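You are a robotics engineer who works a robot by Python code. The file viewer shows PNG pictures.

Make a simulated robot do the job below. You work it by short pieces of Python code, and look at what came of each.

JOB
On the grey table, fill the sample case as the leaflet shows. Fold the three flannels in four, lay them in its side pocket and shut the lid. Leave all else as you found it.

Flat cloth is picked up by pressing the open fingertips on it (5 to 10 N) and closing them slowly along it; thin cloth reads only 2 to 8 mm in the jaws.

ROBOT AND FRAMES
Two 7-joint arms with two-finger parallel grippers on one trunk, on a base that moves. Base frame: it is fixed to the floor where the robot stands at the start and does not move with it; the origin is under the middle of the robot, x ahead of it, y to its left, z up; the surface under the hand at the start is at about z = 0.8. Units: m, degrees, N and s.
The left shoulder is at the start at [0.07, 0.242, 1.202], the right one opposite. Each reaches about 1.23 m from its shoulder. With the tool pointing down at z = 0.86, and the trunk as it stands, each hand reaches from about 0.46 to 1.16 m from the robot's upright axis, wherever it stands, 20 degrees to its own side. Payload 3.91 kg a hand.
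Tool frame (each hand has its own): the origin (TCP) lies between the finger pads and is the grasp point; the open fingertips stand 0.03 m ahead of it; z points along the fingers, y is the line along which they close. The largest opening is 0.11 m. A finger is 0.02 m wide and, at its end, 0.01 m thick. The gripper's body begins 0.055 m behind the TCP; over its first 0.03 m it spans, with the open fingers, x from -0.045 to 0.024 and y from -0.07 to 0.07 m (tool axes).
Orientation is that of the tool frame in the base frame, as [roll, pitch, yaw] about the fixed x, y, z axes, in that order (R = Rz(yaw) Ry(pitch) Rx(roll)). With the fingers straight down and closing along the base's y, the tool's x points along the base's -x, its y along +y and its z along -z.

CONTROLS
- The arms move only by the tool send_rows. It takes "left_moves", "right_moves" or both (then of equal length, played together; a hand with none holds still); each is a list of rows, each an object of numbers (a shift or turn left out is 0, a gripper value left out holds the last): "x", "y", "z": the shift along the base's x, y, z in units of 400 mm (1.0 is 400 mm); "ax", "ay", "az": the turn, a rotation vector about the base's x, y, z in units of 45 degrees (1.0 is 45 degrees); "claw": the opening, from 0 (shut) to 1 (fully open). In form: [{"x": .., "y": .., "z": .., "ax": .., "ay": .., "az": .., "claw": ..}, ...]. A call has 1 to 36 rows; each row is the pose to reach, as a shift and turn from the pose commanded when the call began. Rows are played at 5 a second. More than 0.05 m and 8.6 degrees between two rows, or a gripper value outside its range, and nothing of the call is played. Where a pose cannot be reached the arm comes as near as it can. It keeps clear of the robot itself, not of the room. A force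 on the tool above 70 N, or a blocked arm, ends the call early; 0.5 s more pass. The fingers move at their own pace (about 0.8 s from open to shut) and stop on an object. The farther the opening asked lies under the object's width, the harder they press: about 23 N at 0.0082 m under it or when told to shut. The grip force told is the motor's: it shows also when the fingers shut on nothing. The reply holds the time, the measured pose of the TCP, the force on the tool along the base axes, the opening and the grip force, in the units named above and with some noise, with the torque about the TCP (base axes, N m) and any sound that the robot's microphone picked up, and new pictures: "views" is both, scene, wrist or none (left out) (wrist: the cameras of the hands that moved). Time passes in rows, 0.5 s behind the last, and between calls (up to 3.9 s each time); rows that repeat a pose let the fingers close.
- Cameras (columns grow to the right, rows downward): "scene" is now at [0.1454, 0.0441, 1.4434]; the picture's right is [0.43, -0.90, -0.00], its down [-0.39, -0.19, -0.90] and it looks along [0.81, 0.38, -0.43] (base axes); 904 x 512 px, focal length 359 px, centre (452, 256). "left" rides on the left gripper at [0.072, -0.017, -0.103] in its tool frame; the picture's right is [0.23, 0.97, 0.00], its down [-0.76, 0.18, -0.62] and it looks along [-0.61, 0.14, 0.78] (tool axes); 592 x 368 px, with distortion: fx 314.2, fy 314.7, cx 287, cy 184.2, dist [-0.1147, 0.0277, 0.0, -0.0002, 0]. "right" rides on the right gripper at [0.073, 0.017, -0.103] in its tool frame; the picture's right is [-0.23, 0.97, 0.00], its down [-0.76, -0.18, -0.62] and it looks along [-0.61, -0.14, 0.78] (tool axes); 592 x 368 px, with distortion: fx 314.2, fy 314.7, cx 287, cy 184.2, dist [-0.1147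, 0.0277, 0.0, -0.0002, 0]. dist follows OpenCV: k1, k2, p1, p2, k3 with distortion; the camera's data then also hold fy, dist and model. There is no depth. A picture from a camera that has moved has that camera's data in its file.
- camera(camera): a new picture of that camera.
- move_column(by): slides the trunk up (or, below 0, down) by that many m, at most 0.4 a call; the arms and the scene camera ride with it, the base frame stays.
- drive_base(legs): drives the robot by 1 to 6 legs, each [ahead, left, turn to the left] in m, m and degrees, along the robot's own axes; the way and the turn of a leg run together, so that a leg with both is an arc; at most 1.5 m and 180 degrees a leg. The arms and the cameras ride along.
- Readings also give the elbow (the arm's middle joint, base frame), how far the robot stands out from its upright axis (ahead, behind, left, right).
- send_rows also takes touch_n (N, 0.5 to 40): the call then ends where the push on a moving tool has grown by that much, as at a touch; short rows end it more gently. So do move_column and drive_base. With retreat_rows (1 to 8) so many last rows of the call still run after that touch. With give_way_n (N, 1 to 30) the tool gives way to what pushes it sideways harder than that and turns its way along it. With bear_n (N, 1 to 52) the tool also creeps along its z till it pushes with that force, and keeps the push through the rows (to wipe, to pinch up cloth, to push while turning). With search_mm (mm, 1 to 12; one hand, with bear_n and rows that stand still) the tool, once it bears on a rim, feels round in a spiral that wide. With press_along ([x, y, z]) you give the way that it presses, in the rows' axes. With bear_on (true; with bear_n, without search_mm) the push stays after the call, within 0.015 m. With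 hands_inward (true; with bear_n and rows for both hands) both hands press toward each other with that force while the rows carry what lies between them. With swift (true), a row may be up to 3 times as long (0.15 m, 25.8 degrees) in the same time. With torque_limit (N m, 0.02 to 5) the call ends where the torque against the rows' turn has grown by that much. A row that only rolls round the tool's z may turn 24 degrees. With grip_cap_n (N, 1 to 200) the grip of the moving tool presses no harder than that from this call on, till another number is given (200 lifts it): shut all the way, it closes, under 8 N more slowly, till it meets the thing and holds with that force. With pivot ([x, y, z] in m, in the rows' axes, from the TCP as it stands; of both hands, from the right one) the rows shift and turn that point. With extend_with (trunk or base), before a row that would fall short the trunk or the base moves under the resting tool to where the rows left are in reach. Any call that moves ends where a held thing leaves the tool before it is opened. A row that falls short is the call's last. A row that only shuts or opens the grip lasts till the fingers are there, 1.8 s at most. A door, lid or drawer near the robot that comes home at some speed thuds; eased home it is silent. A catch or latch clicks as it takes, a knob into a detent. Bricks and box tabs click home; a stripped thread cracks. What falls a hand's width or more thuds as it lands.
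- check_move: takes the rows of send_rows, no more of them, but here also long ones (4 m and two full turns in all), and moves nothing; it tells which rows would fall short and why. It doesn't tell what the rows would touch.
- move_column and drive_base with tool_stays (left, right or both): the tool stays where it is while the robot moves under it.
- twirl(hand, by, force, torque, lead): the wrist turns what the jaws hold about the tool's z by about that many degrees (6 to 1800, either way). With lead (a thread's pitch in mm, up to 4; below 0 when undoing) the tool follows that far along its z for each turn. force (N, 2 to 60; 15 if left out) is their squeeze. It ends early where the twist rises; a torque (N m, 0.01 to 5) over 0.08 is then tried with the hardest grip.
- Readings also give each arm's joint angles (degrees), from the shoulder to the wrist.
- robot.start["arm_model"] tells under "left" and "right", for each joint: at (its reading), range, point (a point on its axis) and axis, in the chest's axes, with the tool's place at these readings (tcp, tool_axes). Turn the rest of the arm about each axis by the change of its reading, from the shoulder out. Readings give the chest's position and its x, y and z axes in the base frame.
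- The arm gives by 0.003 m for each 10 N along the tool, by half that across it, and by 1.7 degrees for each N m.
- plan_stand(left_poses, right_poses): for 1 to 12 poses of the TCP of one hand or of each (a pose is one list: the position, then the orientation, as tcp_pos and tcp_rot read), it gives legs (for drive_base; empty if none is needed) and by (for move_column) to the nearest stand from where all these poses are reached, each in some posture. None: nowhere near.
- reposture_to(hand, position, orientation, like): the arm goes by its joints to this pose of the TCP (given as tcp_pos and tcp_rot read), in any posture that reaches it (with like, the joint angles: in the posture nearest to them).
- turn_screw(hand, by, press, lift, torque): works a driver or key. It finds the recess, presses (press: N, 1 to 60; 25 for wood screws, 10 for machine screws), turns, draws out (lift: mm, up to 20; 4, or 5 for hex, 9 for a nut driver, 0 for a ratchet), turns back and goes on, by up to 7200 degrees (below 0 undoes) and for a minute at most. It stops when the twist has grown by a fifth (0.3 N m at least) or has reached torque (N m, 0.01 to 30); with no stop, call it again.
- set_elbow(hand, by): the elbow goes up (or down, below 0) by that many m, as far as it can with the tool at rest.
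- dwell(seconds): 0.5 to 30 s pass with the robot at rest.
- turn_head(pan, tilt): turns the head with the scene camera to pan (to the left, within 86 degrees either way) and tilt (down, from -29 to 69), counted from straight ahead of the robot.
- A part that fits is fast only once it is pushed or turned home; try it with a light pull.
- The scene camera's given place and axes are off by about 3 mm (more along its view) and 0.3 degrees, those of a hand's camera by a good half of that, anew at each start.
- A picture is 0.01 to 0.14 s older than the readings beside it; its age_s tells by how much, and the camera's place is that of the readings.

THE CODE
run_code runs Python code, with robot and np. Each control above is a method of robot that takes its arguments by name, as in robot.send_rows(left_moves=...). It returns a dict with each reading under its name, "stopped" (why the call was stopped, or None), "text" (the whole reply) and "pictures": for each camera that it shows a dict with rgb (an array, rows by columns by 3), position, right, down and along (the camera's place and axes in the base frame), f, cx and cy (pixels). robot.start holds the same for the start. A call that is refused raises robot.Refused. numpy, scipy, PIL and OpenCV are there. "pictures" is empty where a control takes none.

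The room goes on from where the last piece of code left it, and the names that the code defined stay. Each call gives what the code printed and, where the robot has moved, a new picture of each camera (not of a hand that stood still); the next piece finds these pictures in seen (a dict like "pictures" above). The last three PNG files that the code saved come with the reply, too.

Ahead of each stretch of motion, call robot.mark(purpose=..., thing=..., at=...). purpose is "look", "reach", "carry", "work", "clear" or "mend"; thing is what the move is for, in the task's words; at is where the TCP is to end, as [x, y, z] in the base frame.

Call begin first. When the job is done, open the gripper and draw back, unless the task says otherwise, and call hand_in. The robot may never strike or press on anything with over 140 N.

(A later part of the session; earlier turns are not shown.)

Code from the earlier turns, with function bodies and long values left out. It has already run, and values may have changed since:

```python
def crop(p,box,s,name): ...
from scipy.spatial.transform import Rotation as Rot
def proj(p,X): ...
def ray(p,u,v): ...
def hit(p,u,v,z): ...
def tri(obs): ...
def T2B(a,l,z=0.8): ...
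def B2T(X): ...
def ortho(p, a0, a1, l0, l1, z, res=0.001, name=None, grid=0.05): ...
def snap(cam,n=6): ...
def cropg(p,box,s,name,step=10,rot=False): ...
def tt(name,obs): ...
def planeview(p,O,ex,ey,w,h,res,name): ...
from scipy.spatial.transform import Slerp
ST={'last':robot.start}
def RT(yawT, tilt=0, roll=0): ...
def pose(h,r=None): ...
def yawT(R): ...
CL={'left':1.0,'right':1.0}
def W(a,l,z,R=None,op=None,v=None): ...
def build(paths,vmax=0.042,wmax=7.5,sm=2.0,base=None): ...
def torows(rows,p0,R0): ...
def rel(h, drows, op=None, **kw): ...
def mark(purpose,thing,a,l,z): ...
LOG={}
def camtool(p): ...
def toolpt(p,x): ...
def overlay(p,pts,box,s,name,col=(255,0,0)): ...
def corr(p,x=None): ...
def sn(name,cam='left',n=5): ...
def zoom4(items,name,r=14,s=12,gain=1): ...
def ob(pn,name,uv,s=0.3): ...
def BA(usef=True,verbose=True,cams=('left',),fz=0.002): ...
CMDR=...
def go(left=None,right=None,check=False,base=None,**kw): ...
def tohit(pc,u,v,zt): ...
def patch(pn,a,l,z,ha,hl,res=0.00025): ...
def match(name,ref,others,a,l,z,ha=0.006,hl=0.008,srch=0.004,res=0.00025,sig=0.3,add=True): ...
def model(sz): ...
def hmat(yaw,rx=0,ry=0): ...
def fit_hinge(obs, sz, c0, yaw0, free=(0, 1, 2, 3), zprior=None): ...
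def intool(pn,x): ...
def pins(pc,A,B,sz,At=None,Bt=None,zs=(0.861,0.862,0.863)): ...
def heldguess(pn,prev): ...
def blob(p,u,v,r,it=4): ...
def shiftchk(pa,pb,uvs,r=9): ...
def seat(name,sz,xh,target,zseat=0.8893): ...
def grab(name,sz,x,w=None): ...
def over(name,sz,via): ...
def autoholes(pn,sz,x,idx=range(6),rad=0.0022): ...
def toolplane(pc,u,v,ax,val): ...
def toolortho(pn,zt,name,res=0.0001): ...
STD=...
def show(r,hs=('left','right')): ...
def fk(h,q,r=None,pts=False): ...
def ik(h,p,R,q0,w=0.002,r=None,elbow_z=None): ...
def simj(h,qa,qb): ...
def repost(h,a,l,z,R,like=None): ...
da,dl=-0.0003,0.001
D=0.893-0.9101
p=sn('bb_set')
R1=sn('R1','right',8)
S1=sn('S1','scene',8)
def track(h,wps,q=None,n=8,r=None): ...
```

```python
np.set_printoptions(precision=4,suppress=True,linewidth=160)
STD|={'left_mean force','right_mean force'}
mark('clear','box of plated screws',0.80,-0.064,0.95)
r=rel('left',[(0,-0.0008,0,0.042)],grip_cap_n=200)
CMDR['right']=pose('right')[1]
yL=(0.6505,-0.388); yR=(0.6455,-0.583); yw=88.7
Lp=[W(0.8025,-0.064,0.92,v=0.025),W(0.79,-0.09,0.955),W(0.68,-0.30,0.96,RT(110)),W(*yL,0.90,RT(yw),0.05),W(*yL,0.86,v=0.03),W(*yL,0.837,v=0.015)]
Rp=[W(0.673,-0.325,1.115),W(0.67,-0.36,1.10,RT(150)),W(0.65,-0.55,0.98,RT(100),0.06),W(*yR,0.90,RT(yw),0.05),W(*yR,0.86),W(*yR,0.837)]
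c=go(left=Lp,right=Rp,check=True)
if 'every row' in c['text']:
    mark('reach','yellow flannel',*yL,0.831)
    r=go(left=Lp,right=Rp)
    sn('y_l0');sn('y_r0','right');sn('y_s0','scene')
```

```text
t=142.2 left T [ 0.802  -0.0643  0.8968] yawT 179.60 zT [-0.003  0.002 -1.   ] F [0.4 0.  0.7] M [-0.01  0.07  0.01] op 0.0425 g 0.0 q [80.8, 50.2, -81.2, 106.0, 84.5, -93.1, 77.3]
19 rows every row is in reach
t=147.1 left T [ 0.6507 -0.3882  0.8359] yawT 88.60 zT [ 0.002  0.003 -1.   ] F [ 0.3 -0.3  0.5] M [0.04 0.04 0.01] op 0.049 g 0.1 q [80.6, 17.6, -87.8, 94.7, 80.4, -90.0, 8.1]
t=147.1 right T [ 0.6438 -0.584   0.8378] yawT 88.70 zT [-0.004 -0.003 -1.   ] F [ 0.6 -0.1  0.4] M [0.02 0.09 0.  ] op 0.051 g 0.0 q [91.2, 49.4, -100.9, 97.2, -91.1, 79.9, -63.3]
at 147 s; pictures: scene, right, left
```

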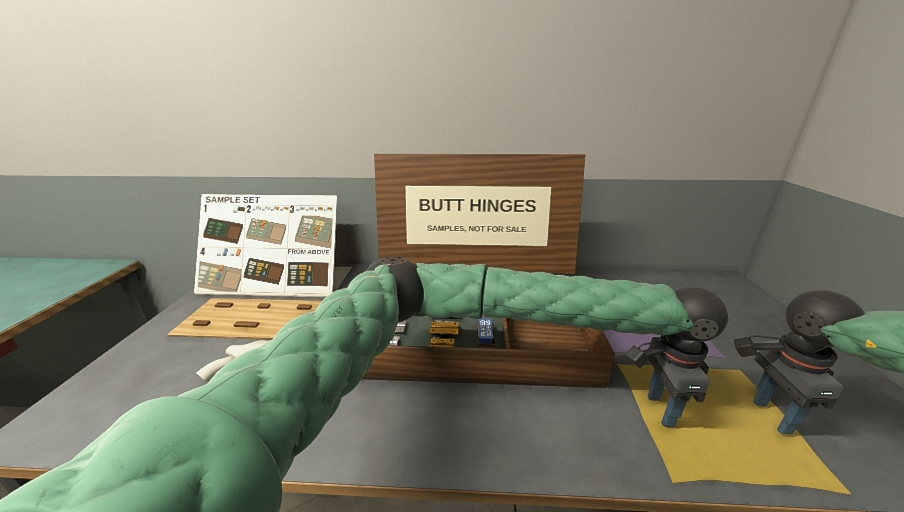

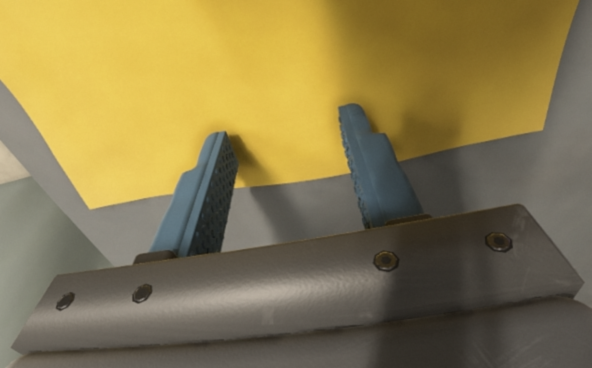

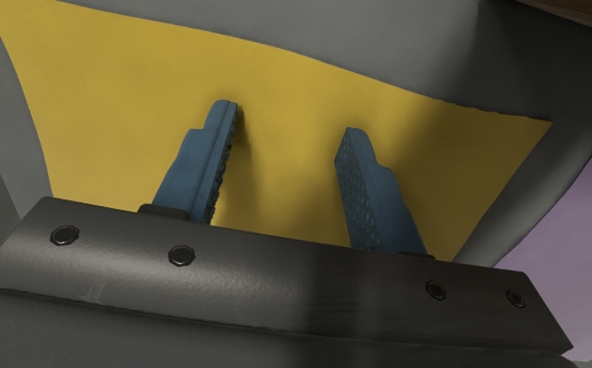

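```python
pl=corr(LOG['y_l0']); pr=corr(LOG['y_r0'])
print('FL',B2T(hit(pl,553,122,0.802)),'near edge L',B2T(hit(pl,0,20,0.802)),B2T(hit(pl,53,196,0.802)),'far',B2T(hit(pl,455,258,0.802)))
print('NR',B2T(hit(pr,89,209,0.802)),'FR',B2T(hit(pr,543,131,0.802)),B2T(hit(pr,0,79,0.802)),B2T(hit(pr,578,0,0.802)))
def rel2(dl,dr,**kw):
    a={}
    for h,dd in (('left',dl),('right',dr)):
        if dd is None: continue
        rows=[]
        for d in dd:
            v=T2B(d[0],d[1],d[2])/0.4; row=dict(x=float(v[0]),y=float(v[1]),z=float(v[2]))
            if len(d)>3: row['claw']=float(d[3]/0.11); CL[h]=row['claw']
            rows.append(row)
        a[h+'_moves']=rows
    r=robot.send_rows(**a,**kw); ST['last']=r; show(r,[k[:-6] for k in a]); return r
mark('work','yellow flannel',*yL,0.831)
def pinchrows(op,dz=-0.004,n=8): return [(0,0,dz,op)]*4+[(0,0,dz,op*(1-(i+1)/n)) for i in range(n)]+[(0,0,dz,0)]
r=rel2(pinchrows(0.05,-0.003),pinchrows(0.05,-0.005),bear_n=7)
sn('y_l1');sn('y_r1','right');s=sn('y_s1','scene')
cropg(s,(600,330,880,505),4,'a.png',step=0)
```

```text
FL [ 0.7794 -0.3554  0.802 ] near edge L [ 0.5234 -0.3614  0.802 ] [ 0.523  -0.4587  0.802 ] far [ 0.7845 -0.4614  0.802 ]
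NR [ 0.5068 -0.608   0.802 ] FR [ 0.7757 -0.6178  0.802 ] [ 0.5154 -0.5219  0.802 ] [ 0.7762 -0.5541  0.802 ]
t=156.3 left T [ 0.6512 -0.3892  0.8313] yawT 88.60 zT [ 0.002  0.003 -1.   ] F [-1.7 -0.1  7.9] M [0.02 0.03 0.  ] op 0.0025 g 21.7 q [80.1, 17.4, -87.7, 94.2, 80.0, -89.9, 7.7]
t=156.3 right T [ 0.6439 -0.5838  0.8317] yawT 88.90 zT [ 0.004  0.002 -1.   ] F [ 0.2 -0.2  6.9] M [0.04 0.11 0.02] op 0.0077 g 5.9 q [90.4, 49.4, -100.6, 97.0, -91.5, 79.2, -63.7]
at 156 s; pictures: scene, right, left, a.png
```

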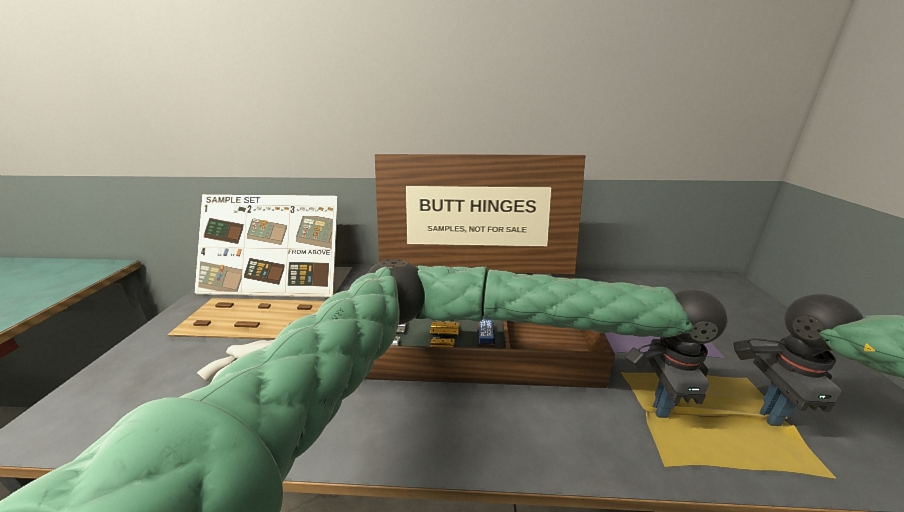

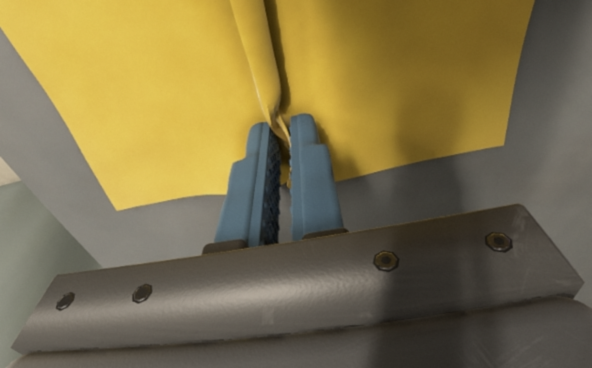

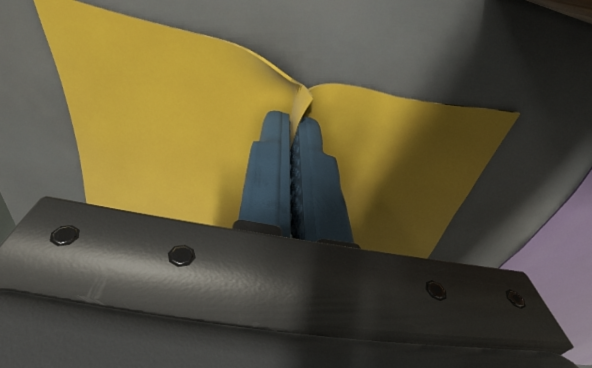

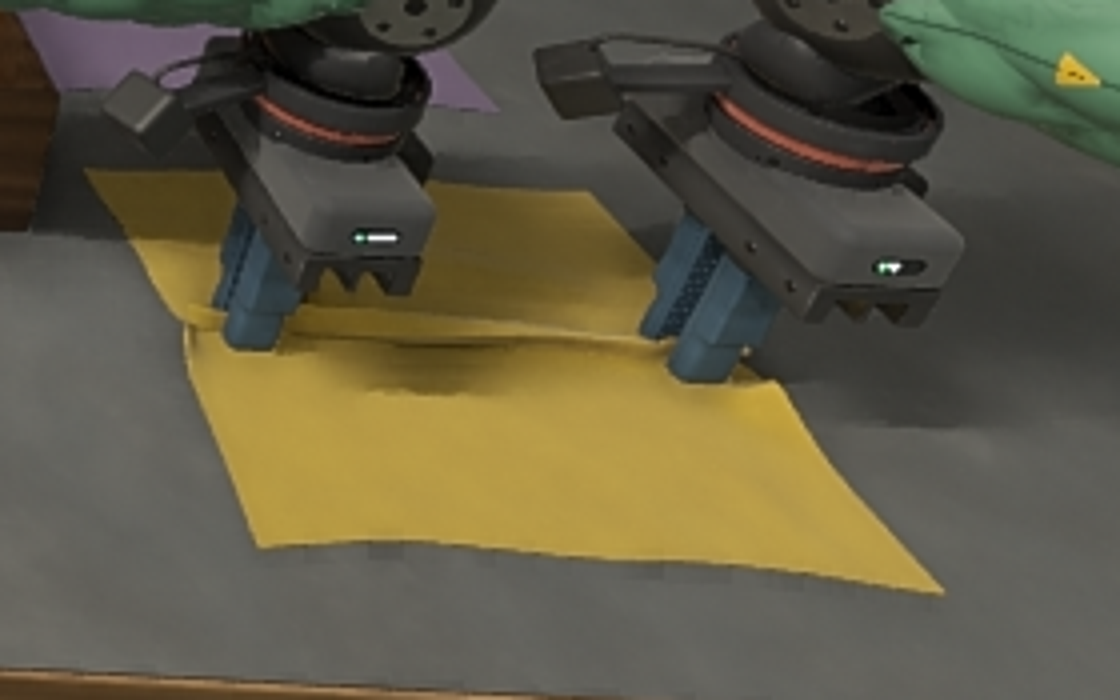

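```python
cropg(LOG['y_r1'],(200,40,380,250),4.5,'a.png',step=0); cropg(LOG['y_l1'],(200,40,380,250),4.5,'b.png',step=0)
print(r['text'])
```

```text
time: 156.3
left_tcp_pos: [0.7506, -0.1104, 0.8313]
left_tcp_rot: [179.9, -0.2, 111.1]
left_ft_force: [-1.5, -0.7, 7.9]
left_mean force: [0.11, -0.85, 7.0]
left_moment: [0.01, 0.04, 0.0]
left_opening: 0.0025
left_grasp_force: 21.7
left_joint angles: [80.1, 17.4, -87.7, 94.2, 80.0, -89.9, 7.7]
left_elbow: [0.59, 0.369, 1.035]
right_tcp_pos: [0.8183, -0.293, 0.8317]
right_tcp_rot: [179.8, -0.1, 111.4]
right_ft_force: [0.3, -0.1, 6.9]
right_mean force: [0.03, 0.09, 7.04]
right_moment: [-0.01, 0.12, 0.02]
right_opening: 0.0077
right_grasp_force: 5.9
right_joint angles: [90.4, 49.4, -100.6, 97.0, -91.5, 79.2, -63.7]
right_elbow: [0.45, -0.629, 1.12]
left joints allow a turn about the tool's z of: [180.0, -170.0]
right joints allow a turn about the tool's z of: [230.0, -100.0]
trunk travel left (down, up): [-0.57, 0.37]
robot x, y, heading: [0.0007, 0.0027, -0.0]
stands out: [0.88, 0.27, 0.44, 0.72]
chest position: [0.0107, -0.0027, 1.1237]
chest axes: [[1.0, -0.0001, -0.0095], [0.0001, 1.0, 0.0024], [0.0095, -0.0024, 1.0]]
head pan, tilt: [25.3, 25.2]
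at 156 s; pictures: a.png, b.png
```

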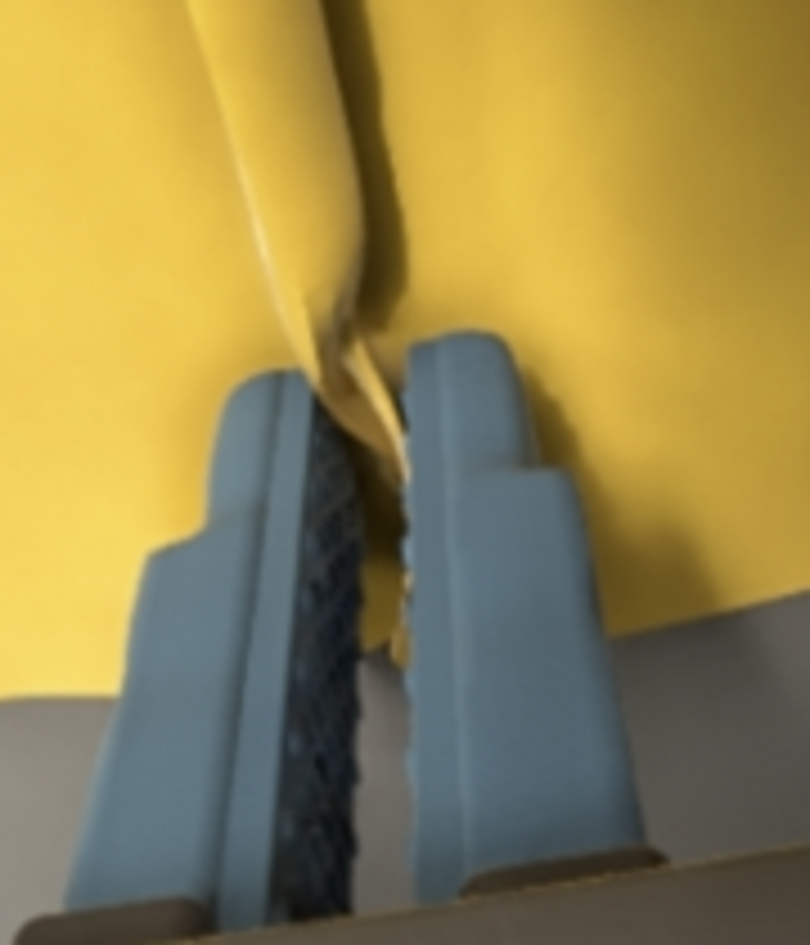

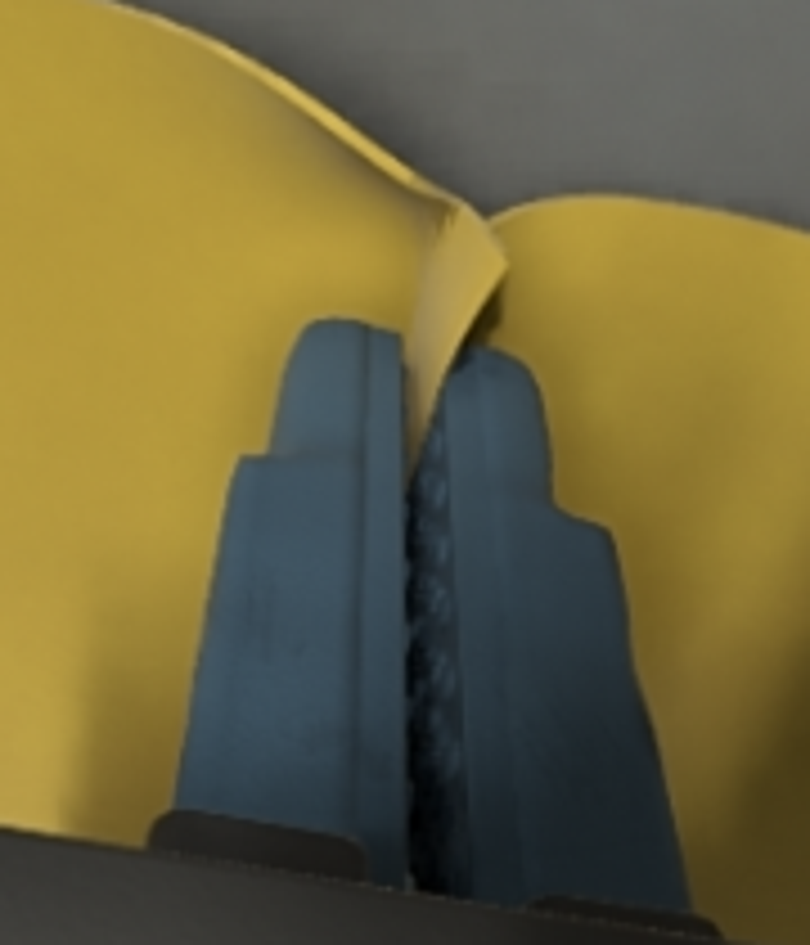

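```python
r=rel2([(0,0,0.0015,0)]*2,[(0,0,0.0015,0)]*2)
sn('y_r2','right'); cropg(LOG['y_r2'],(200,40,380,250),4.5,'a.png',step=0)
```

```text
t=156.8 left T [ 0.651  -0.3892  0.8313] yawT 88.60 zT [ 0.002  0.002 -1.   ] F [ 0.1 -1.1  4.9] M [-0.01  0.02  0.  ] op 0.0025 g 21.7 q [80.1, 17.4, -87.7, 94.4, 79.9, -89.9, 7.9]
t=156.8 right T [ 0.644  -0.5839  0.8318] yawT 88.90 zT [ 0.002  0.003 -1.   ] F [-0.1  0.5  5.7] M [0.05 0.11 0.01] op 0.0077 g 5.7 q [90.5, 49.4, -100.6, 97.0, -91.4, 79.3, -63.7]
at 157 s; pictures: scene, a.png
```

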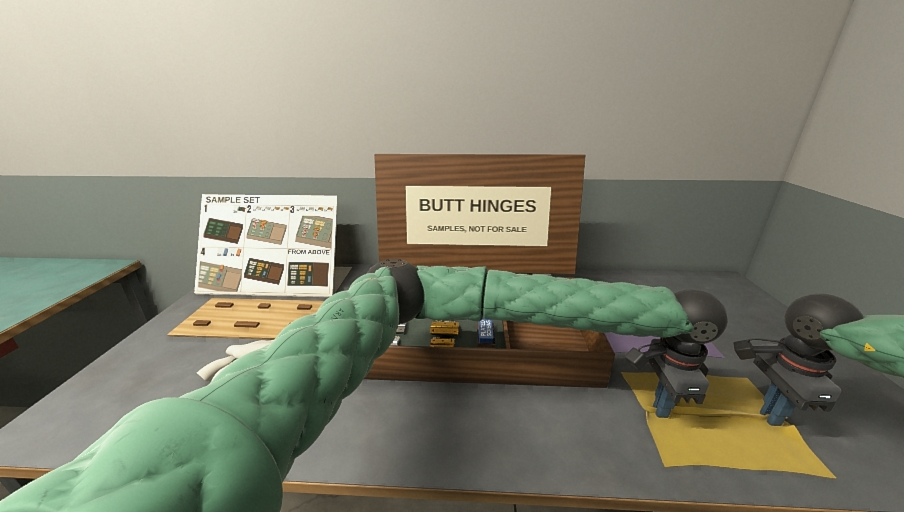

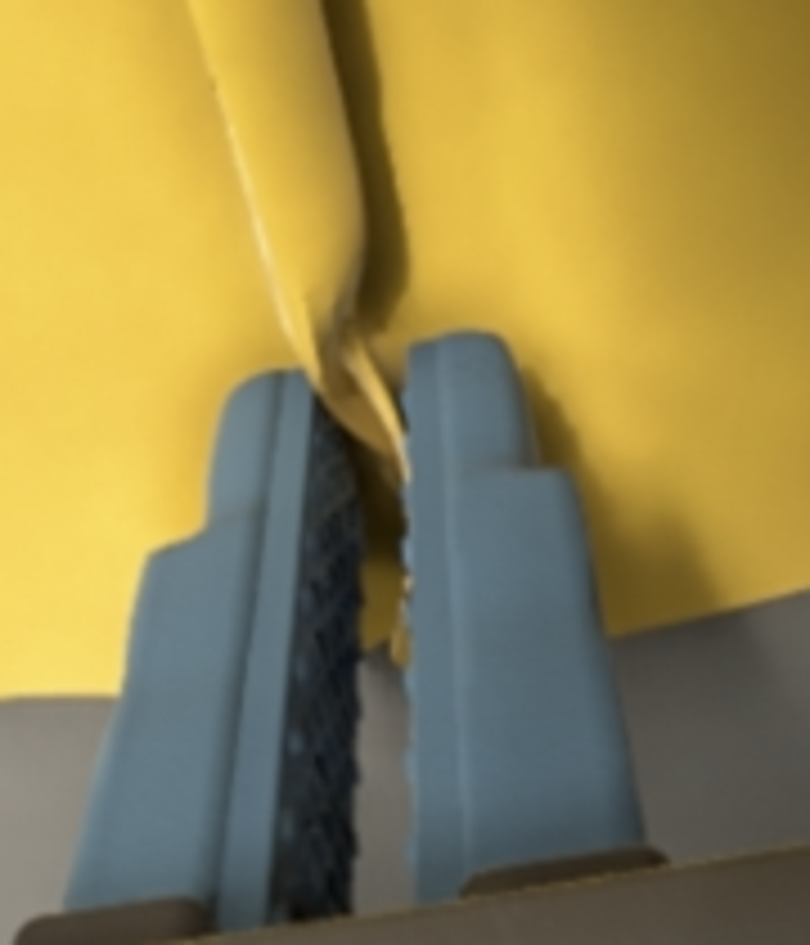

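```python
r=rel2(None,[(0,0,0,0)],grip_cap_n=22)
sn('y_r2','right'); cropg(LOG['y_r2'],(200,40,380,250),4.5,'a.png',step=0)
```

```text
t=157.1 right T [ 0.6439 -0.5838  0.8319] yawT 88.90 zT [ 0.004  0.003 -1.   ] F [0.5 0.4 4.6] M [0.04 0.09 0.01] op 0.0075 g 5.7 q [90.5, 49.4, -100.6, 97.1, -91.4, 79.3, -63.6]
at 157 s; pictures: scene, a.png
```

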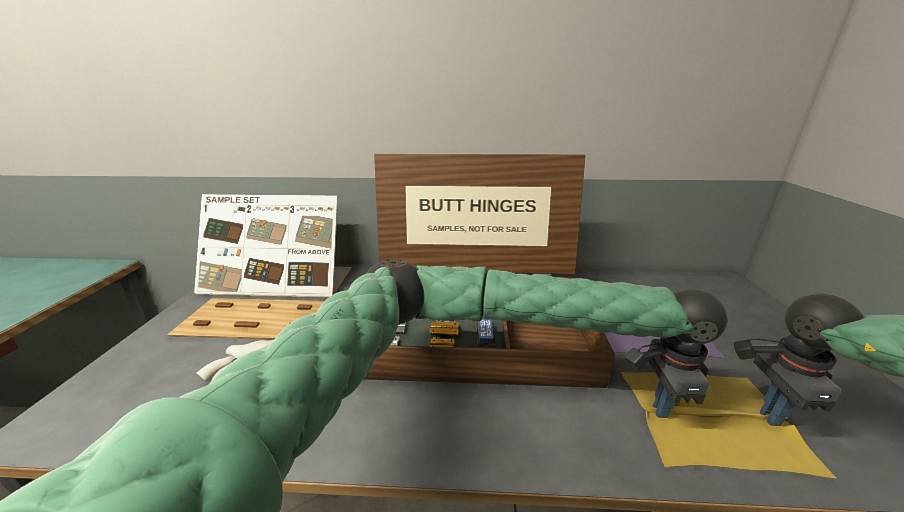

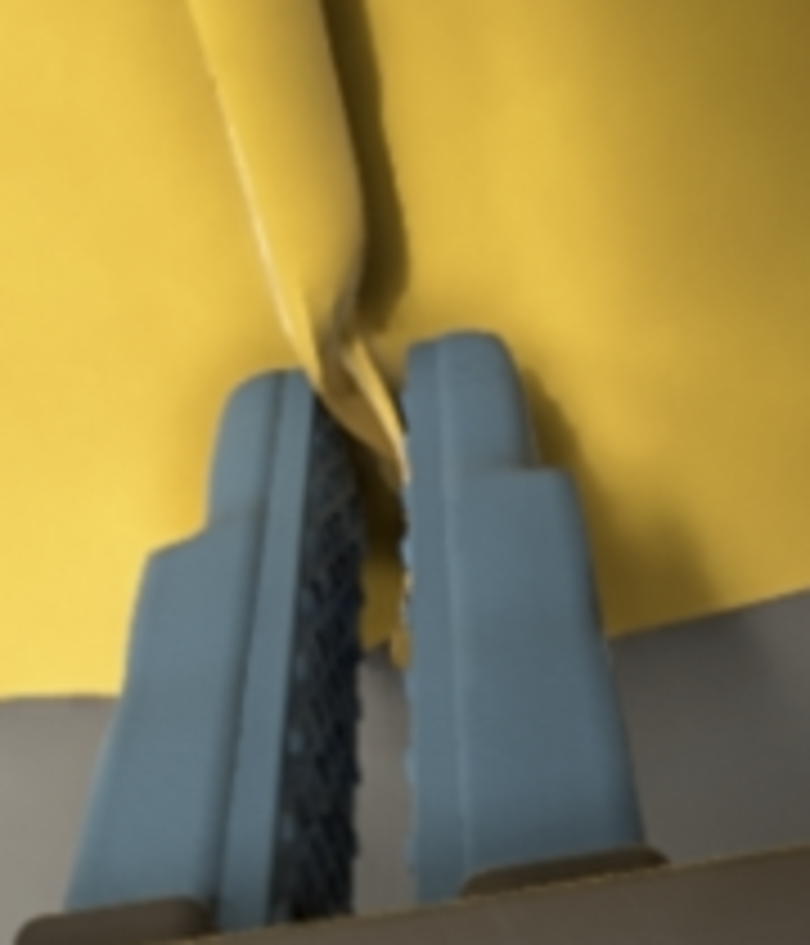

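```python
mark('mend','yellow flannel',*yR,0.831)
r=rel2(None,[(0,0,0,0.013),(0,0,0,0)],grip_cap_n=200)
sn('y_r2','right'); cropg(LOG['y_r2'],(200,40,380,250),4.5,'a.png',step=0)
```

```text
t=164.2 right T [ 0.6431 -0.5839  0.836 ] yawT 88.90 zT [-0.  0. -1.] F [-1.2  0.3  6.4] M [0.08 0.09 0.  ] op 0.003 g 23.0 q [90.6, 49.4, -100.5, 97.1, -91.3, 79.8, -63.6]
at 164 s; pictures: scene, right, a.png
```

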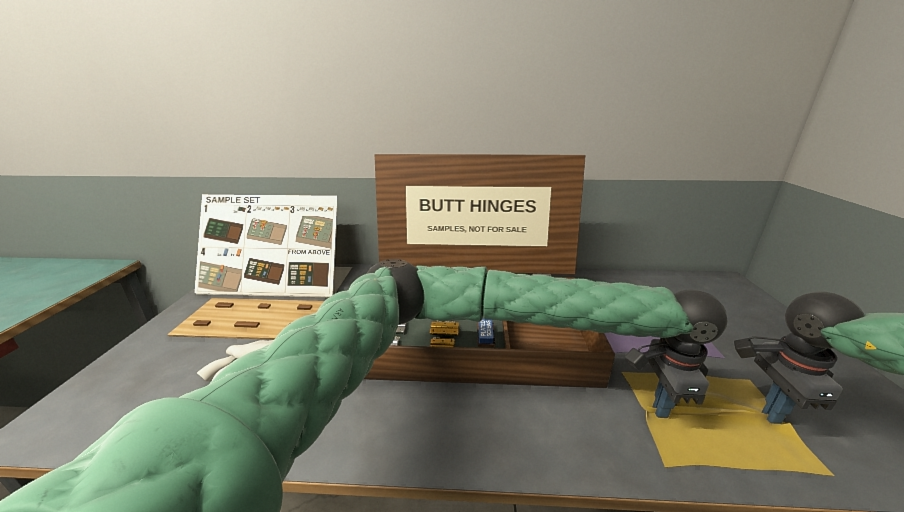

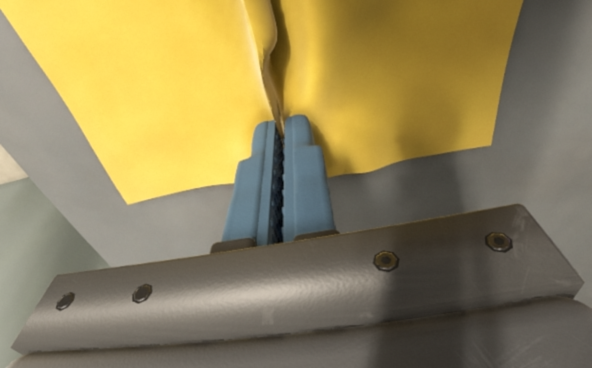

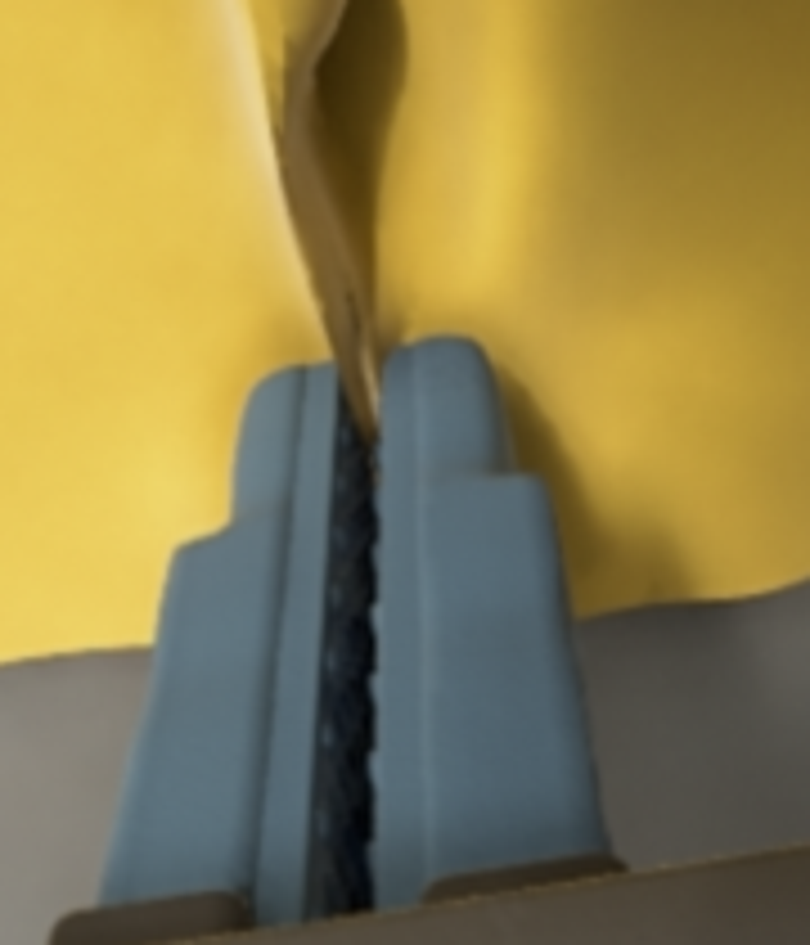

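```python
mark('work','yellow flannel',0.70,-0.388,0.965)
Lp=[W(0.651,-0.388,0.86,v=0.015),W(0.69,-0.386,0.965,v=0.025)]
Rp=[W(0.645,-0.584,0.861),W(0.686,-0.585,0.965)]
r=go(left=Lp,right=Rp)
sn('y_l3');sn('y_r3','right');s=sn('y_s3','scene')
cropg(s,(580,230,880,480),3.5,'a.png',step=0)
```

```text
t=166.5 left T [ 0.6906 -0.3865  0.9629] yawT 88.60 zT [ 0.002  0.002 -1.   ] F [ 0.  -1.7  0.4] M [-0.12  0.02 -0.01] op 0.0025 g 21.6 q [87.5, 18.0, -82.6, 91.6, 87.1, -96.5, 4.4]
t=166.5 right T [ 0.6868 -0.5845  0.9592] yawT 88.90 zT [ 0.002  0.002 -1.   ] F [ 0.4  1.9 -0.3] M [0.08 0.03 0.01] op 0.003 g 22.9 q [97.3, 46.0, -96.7, 91.9, -85.5, 87.9, -65.8]
at 168 s; pictures: scene, right, left, a.png
```

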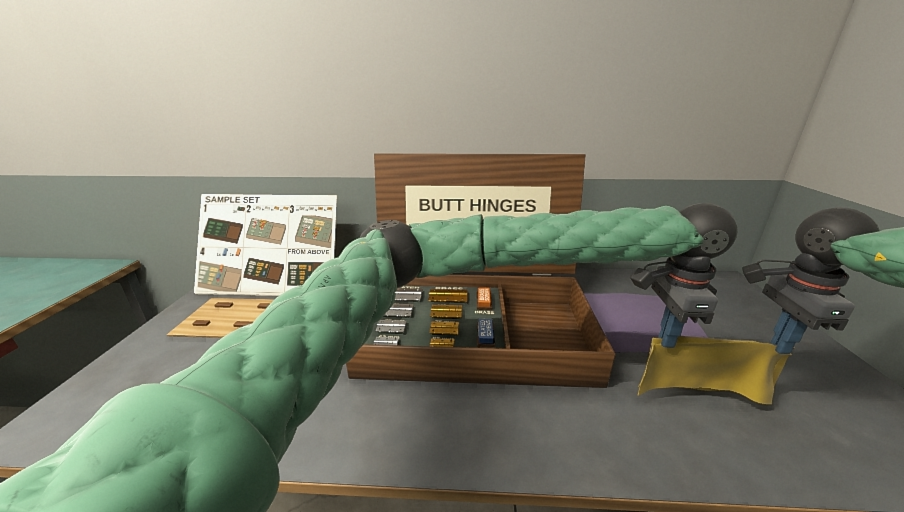

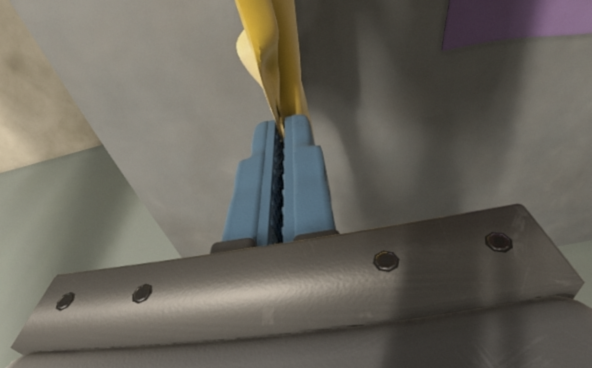

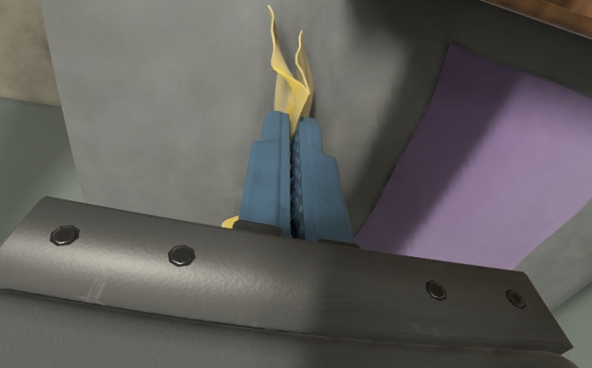

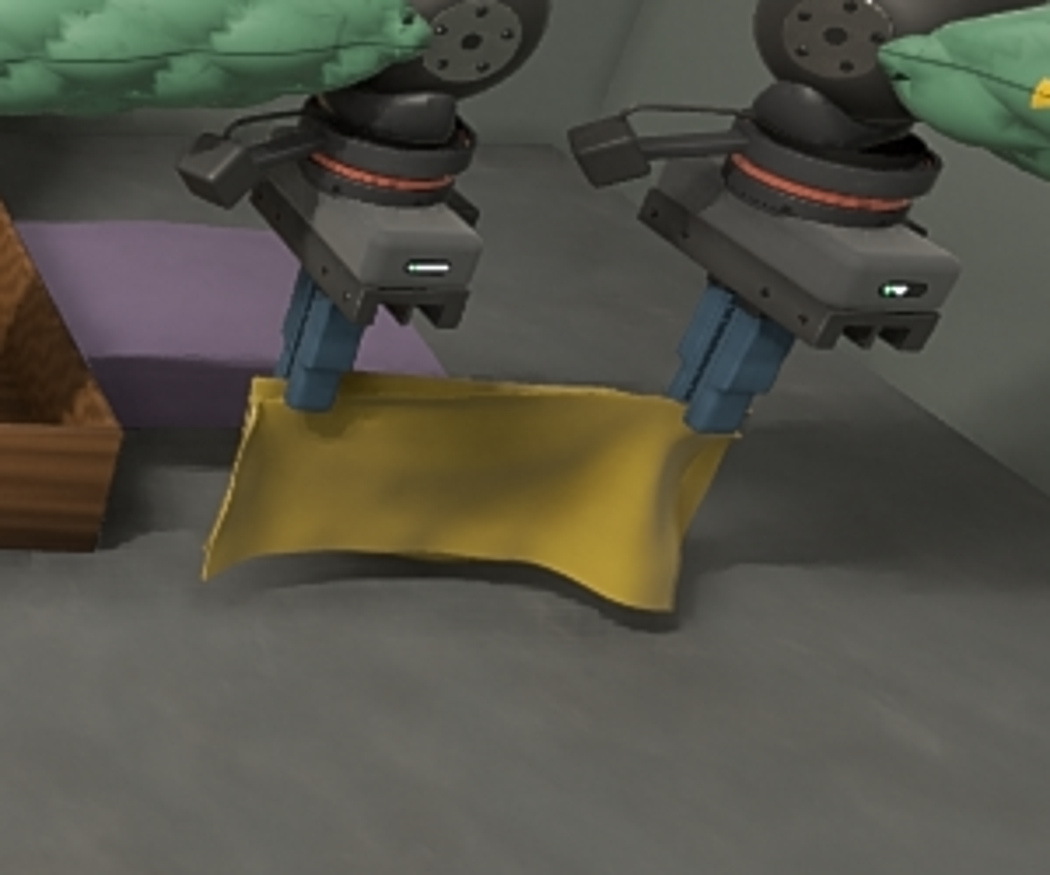

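```python
def WT(a,l,z,R,op=None,v=None):
    # waypoint given by the fingertips' place
    p=T2B(a,l,z)-R.apply([0,0,0.03]); return dict(p=p,R=R,op=op,v=v)
def laypath(l,a0,da=0,yw=88.7):
    return [WT(a0-0.02+da,l,0.908,RT(yw,0,-6),v=0.025),WT(a0-0.08+da,l,0.858,RT(yw,0,-20),v=0.025),WT(a0-0.125+da,l,0.826,RT(yw,0,-30),v=0.02),WT(a0-0.142+da,l,0.817,RT(yw,0,-32),v=0.015)]
Lp=laypath(-0.3875,0.69); Rp=laypath(-0.584,0.69,-0.004)
c=go(left=Lp,right=Rp,check=True)
if 'every row' in c['text']:
    mark('work','yellow flannel',0.532,-0.388,0.842)
    r=go(left=Lp,right=Rp); print(r['left_elbow'],r['right_elbow'])
    sn('y_l4');sn('y_r4','right');s=sn('y_s4','scene')
    cropg(s,(580,300,904,512),3.5,'a.png',step=0)
```

```text
12 rows every row is in reach
t=170.9 left T [ 0.5318 -0.3863  0.8424] yawT 88.50 zT [ 0.527 -0.012 -0.85 ] F [ 0.1 -2.   0.9] M [0.   0.09 0.  ] op 0.0025 g 22.1 q [86.0, 10.5, -99.0, 112.1, 55.6, -100.2, 32.8]
t=170.9 right T [ 0.5288 -0.584   0.8422] yawT 88.60 zT [ 0.525 -0.01  -0.851] F [0.4 1.5 0.2] M [0.05 0.09 0.04] op 0.0027 g 22.9 q [85.2, 70.4, -98.0, 122.6, -118.6, 54.2, -50.0]
[0.607, 0.305, 1.08] [0.285, -0.74, 1.1]
at 171 s; pictures: scene, right, left, a.png
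```

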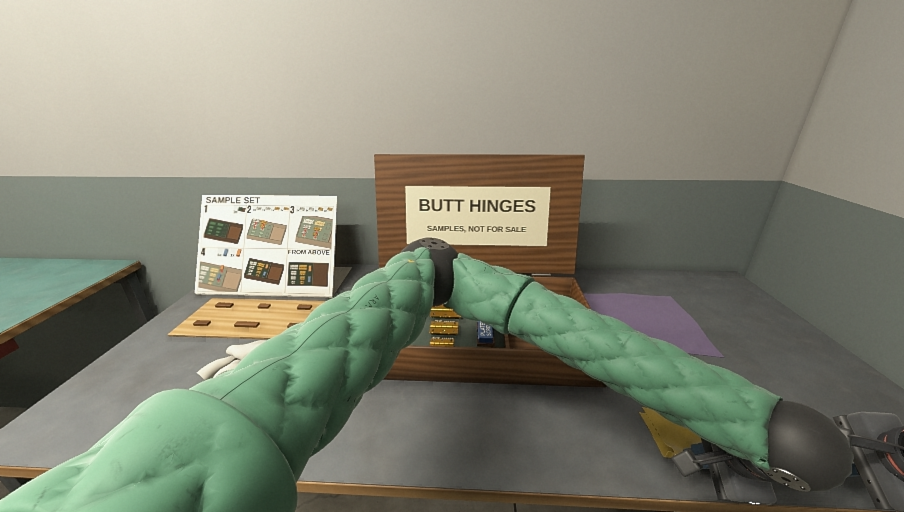

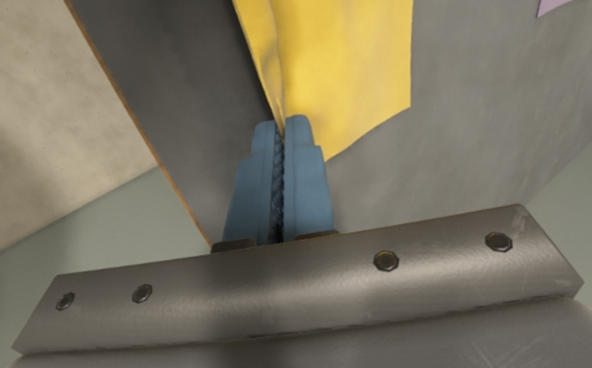

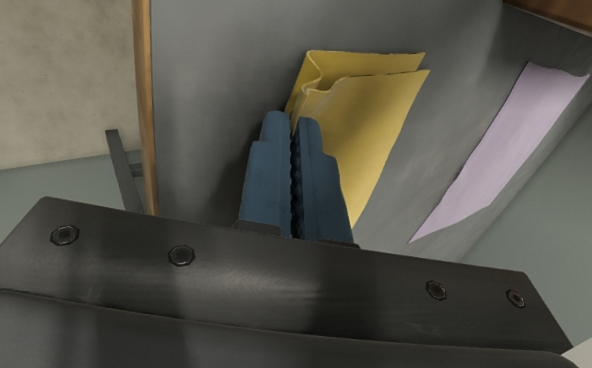

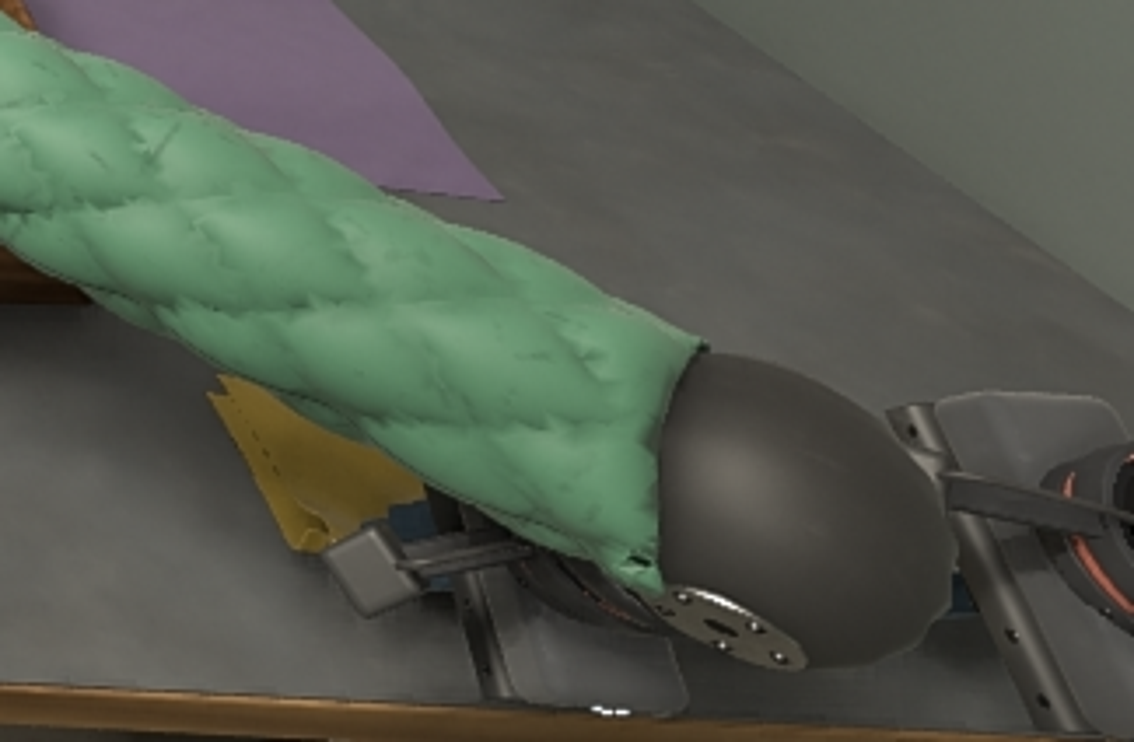

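```python
mark('clear','yellow flannel',0.51,-0.388,0.88)
r=rel2([(0,0,0.001,0.022)],[(0,0,0.001,0.022)])
Lp=[W(0.512,-0.387,0.872,v=0.02),W(0.53,-0.39,0.92,RT(100,0,-15),0.04),W(0.585,-0.475,0.95,RT(178.7),0.06)]
Rp=[W(0.509,-0.584,0.872,v=0.02),W(0.55,-0.61,0.93,RT(88.7,0,-15),0.04),W(0.80,-0.69,1.0,RT(88.7),0.05)]
c=go(left=Lp,right=Rp,check=True)
if 'every row' in c['text']:
    mark('reach','yellow flannel',0.595,-0.485,0.835)
    r=go(left=Lp,right=Rp); print(r['left_elbow'],r['right_elbow'])
    p=sn('y_l5');s=sn('y_s5','scene')
    cropg(s,(600,330,880,505),4,'a.png',step=0)
    ortho(corr(s),0.48,0.80,-0.68,-0.3,0.805,0.0004,'b.png',0.02)
    ortho(corr(p),0.48,0.80,-0.68,-0.3,0.805,0.0004,'c.png',0.02)
```

```text
t=171.7 left T [ 0.532  -0.3868  0.8433] yawT 88.50 zT [ 0.525 -0.011 -0.851] F [ 0.3 -0.5  0.7] M [0.05 0.07 0.03] op 0.0225 g 0.1 q [86.0, 10.5, -98.9, 112.0, 55.8, -100.2, 32.7]
t=171.7 right T [ 0.5276 -0.5845  0.8439] yawT 88.60 zT [ 0.531 -0.009 -0.847] F [ 0.7 -0.4  0. ] M [0.03 0.08 0.03] op 0.022 g 0.0 q [85.1, 70.7, -97.8, 122.8, -118.8, 53.9, -50.0]
18 rows every row is in reach
t=175.8 left T [ 0.5853 -0.475   0.9508] yawT 178.80 zT [-0.    -0.002 -1.   ] F [ 0.5 -0.   0.1] M [-0.    0.07  0.01] op 0.0595 g 0.1 q [84.8, 7.3, -81.0, 90.8, 84.2, -98.0, 104.0]
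t=175.8 right T [ 0.8002 -0.6898  0.9992] yawT 88.80 zT [ 0.002  0.003 -1.   ] F [ 0.1 -0.2  0.1] M [0.02 0.04 0.01] op 0.0498 g 0.1 q [97.6, 35.2, -95.5, 62.8, -84.2, 91.3, -84.0]
[0.609, 0.275, 1.081] [0.529, -0.525, 1.182]
at 176 s; pictures: scene, right, left, a.png, b.png, c.png
```

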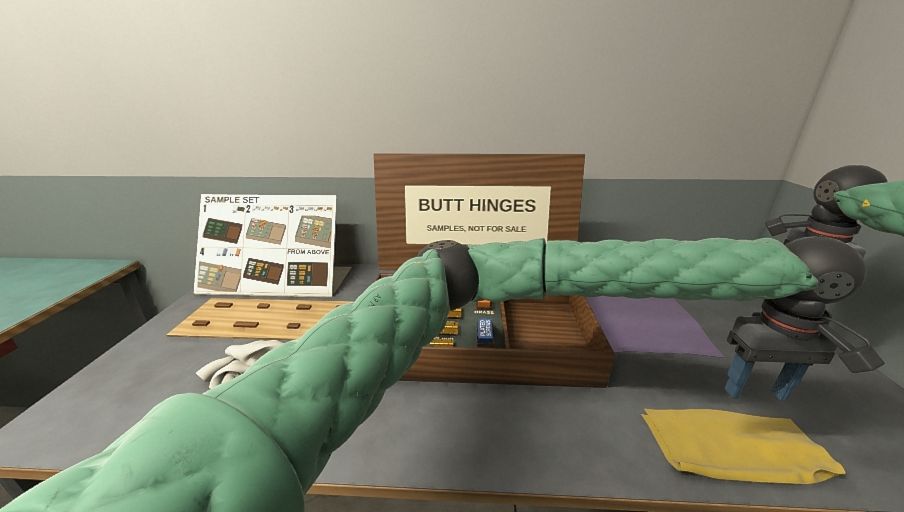

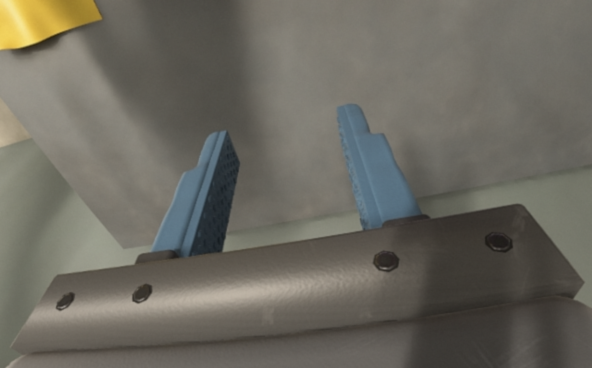

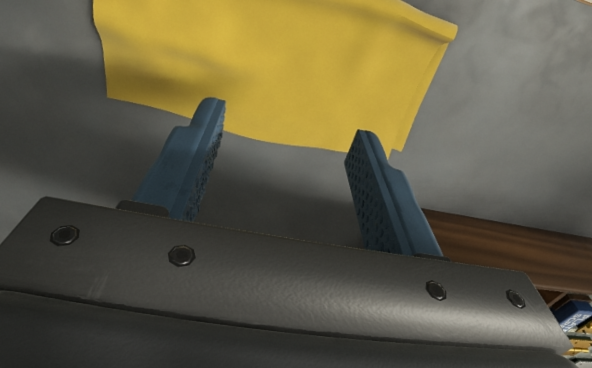

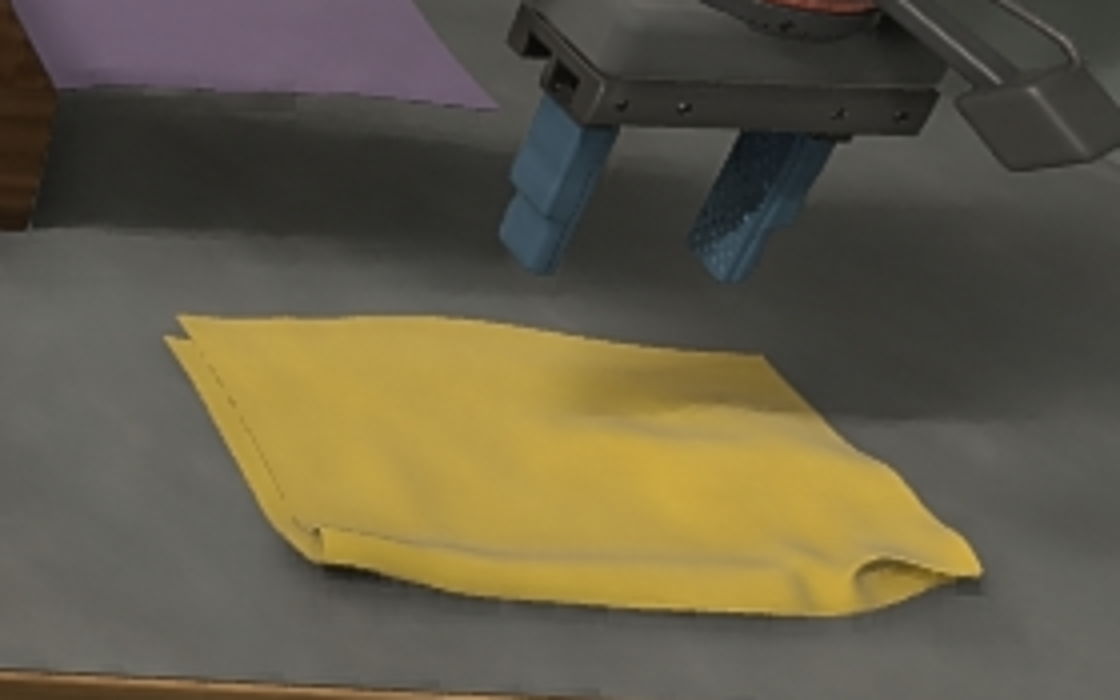

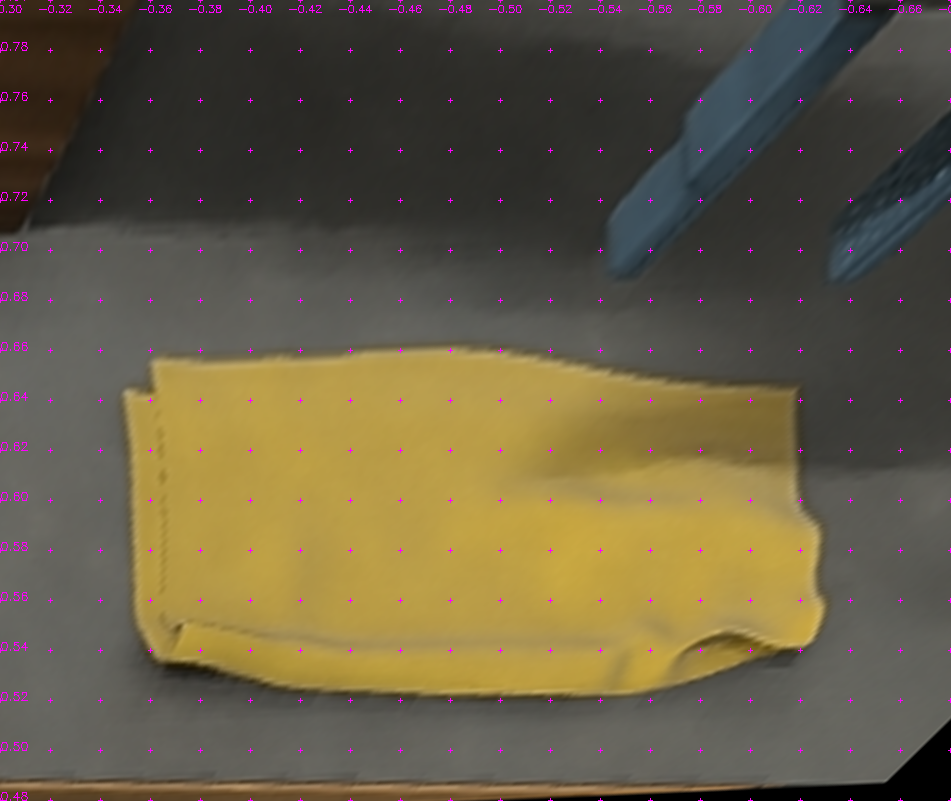

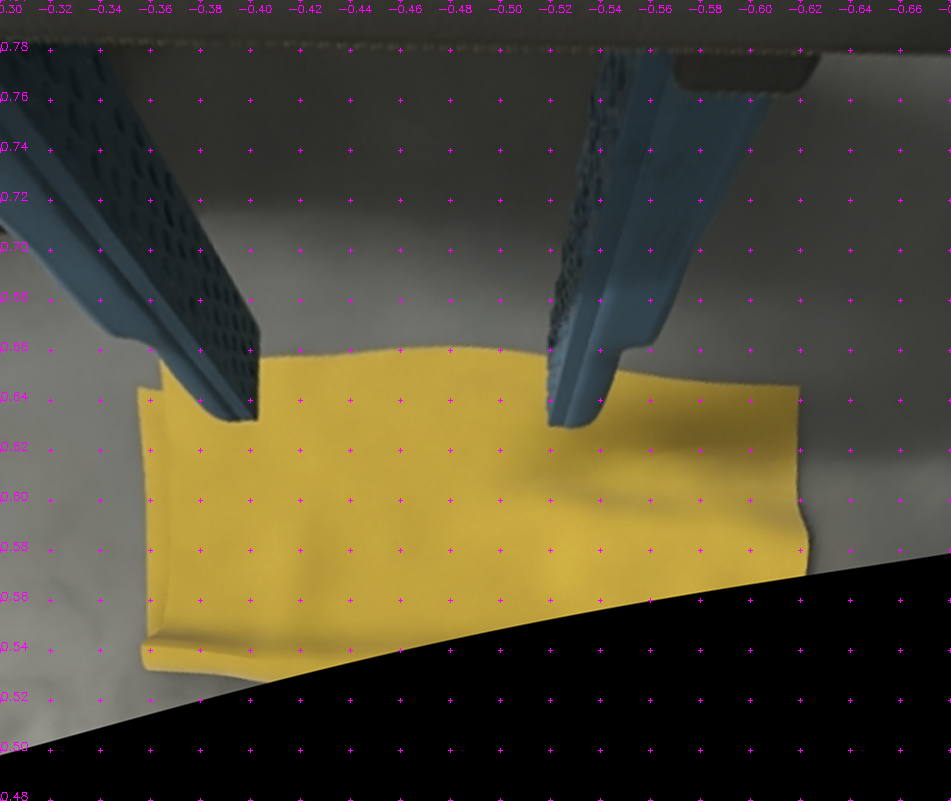

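```python
c2=(0.592,-0.489)
r=go(left=[W(*c2,0.87,RT(178.7),0.06,v=0.035),W(*c2,0.839,v=0.015)])
def pinchrows(op,dz=-0.004,steps=(0.75,0.5,0.28,0)): return [(0,0,dz,op)]*4+[(0,0,dz,op*s) for s in steps]+[(0,0,dz,0)]
mark('work','yellow flannel',*c2,0.833)
r=rel2(pinchrows(0.06,-0.004),None,bear_n=9)
p=sn('y_l6');s=sn('y_s6','scene')
cropg(s,(600,330,880,505),4,'a.png',step=0)
```

```text
t=177.5 left T [ 0.5917 -0.489   0.8379] yawT 178.70 zT [-0.002  0.002 -1.   ] F [0.2 0.  0.3] M [0.   0.03 0.01] op 0.0595 g 0.1 q [79.0, 6.1, -85.8, 87.1, 78.4, -92.3, 101.5]
t=182.3 left T [ 0.5916 -0.4891  0.8326] yawT 178.60 zT [ 0.005  0.002 -1.   ] F [-0.1 -0.9  9.3] M [-0.1  -0.06  0.  ] op 0.009 g 23.2 q [78.6, 6.1, -85.9, 87.0, 77.7, -92.1, 101.4]
at 182 s; pictures: scene, left, a.png
```

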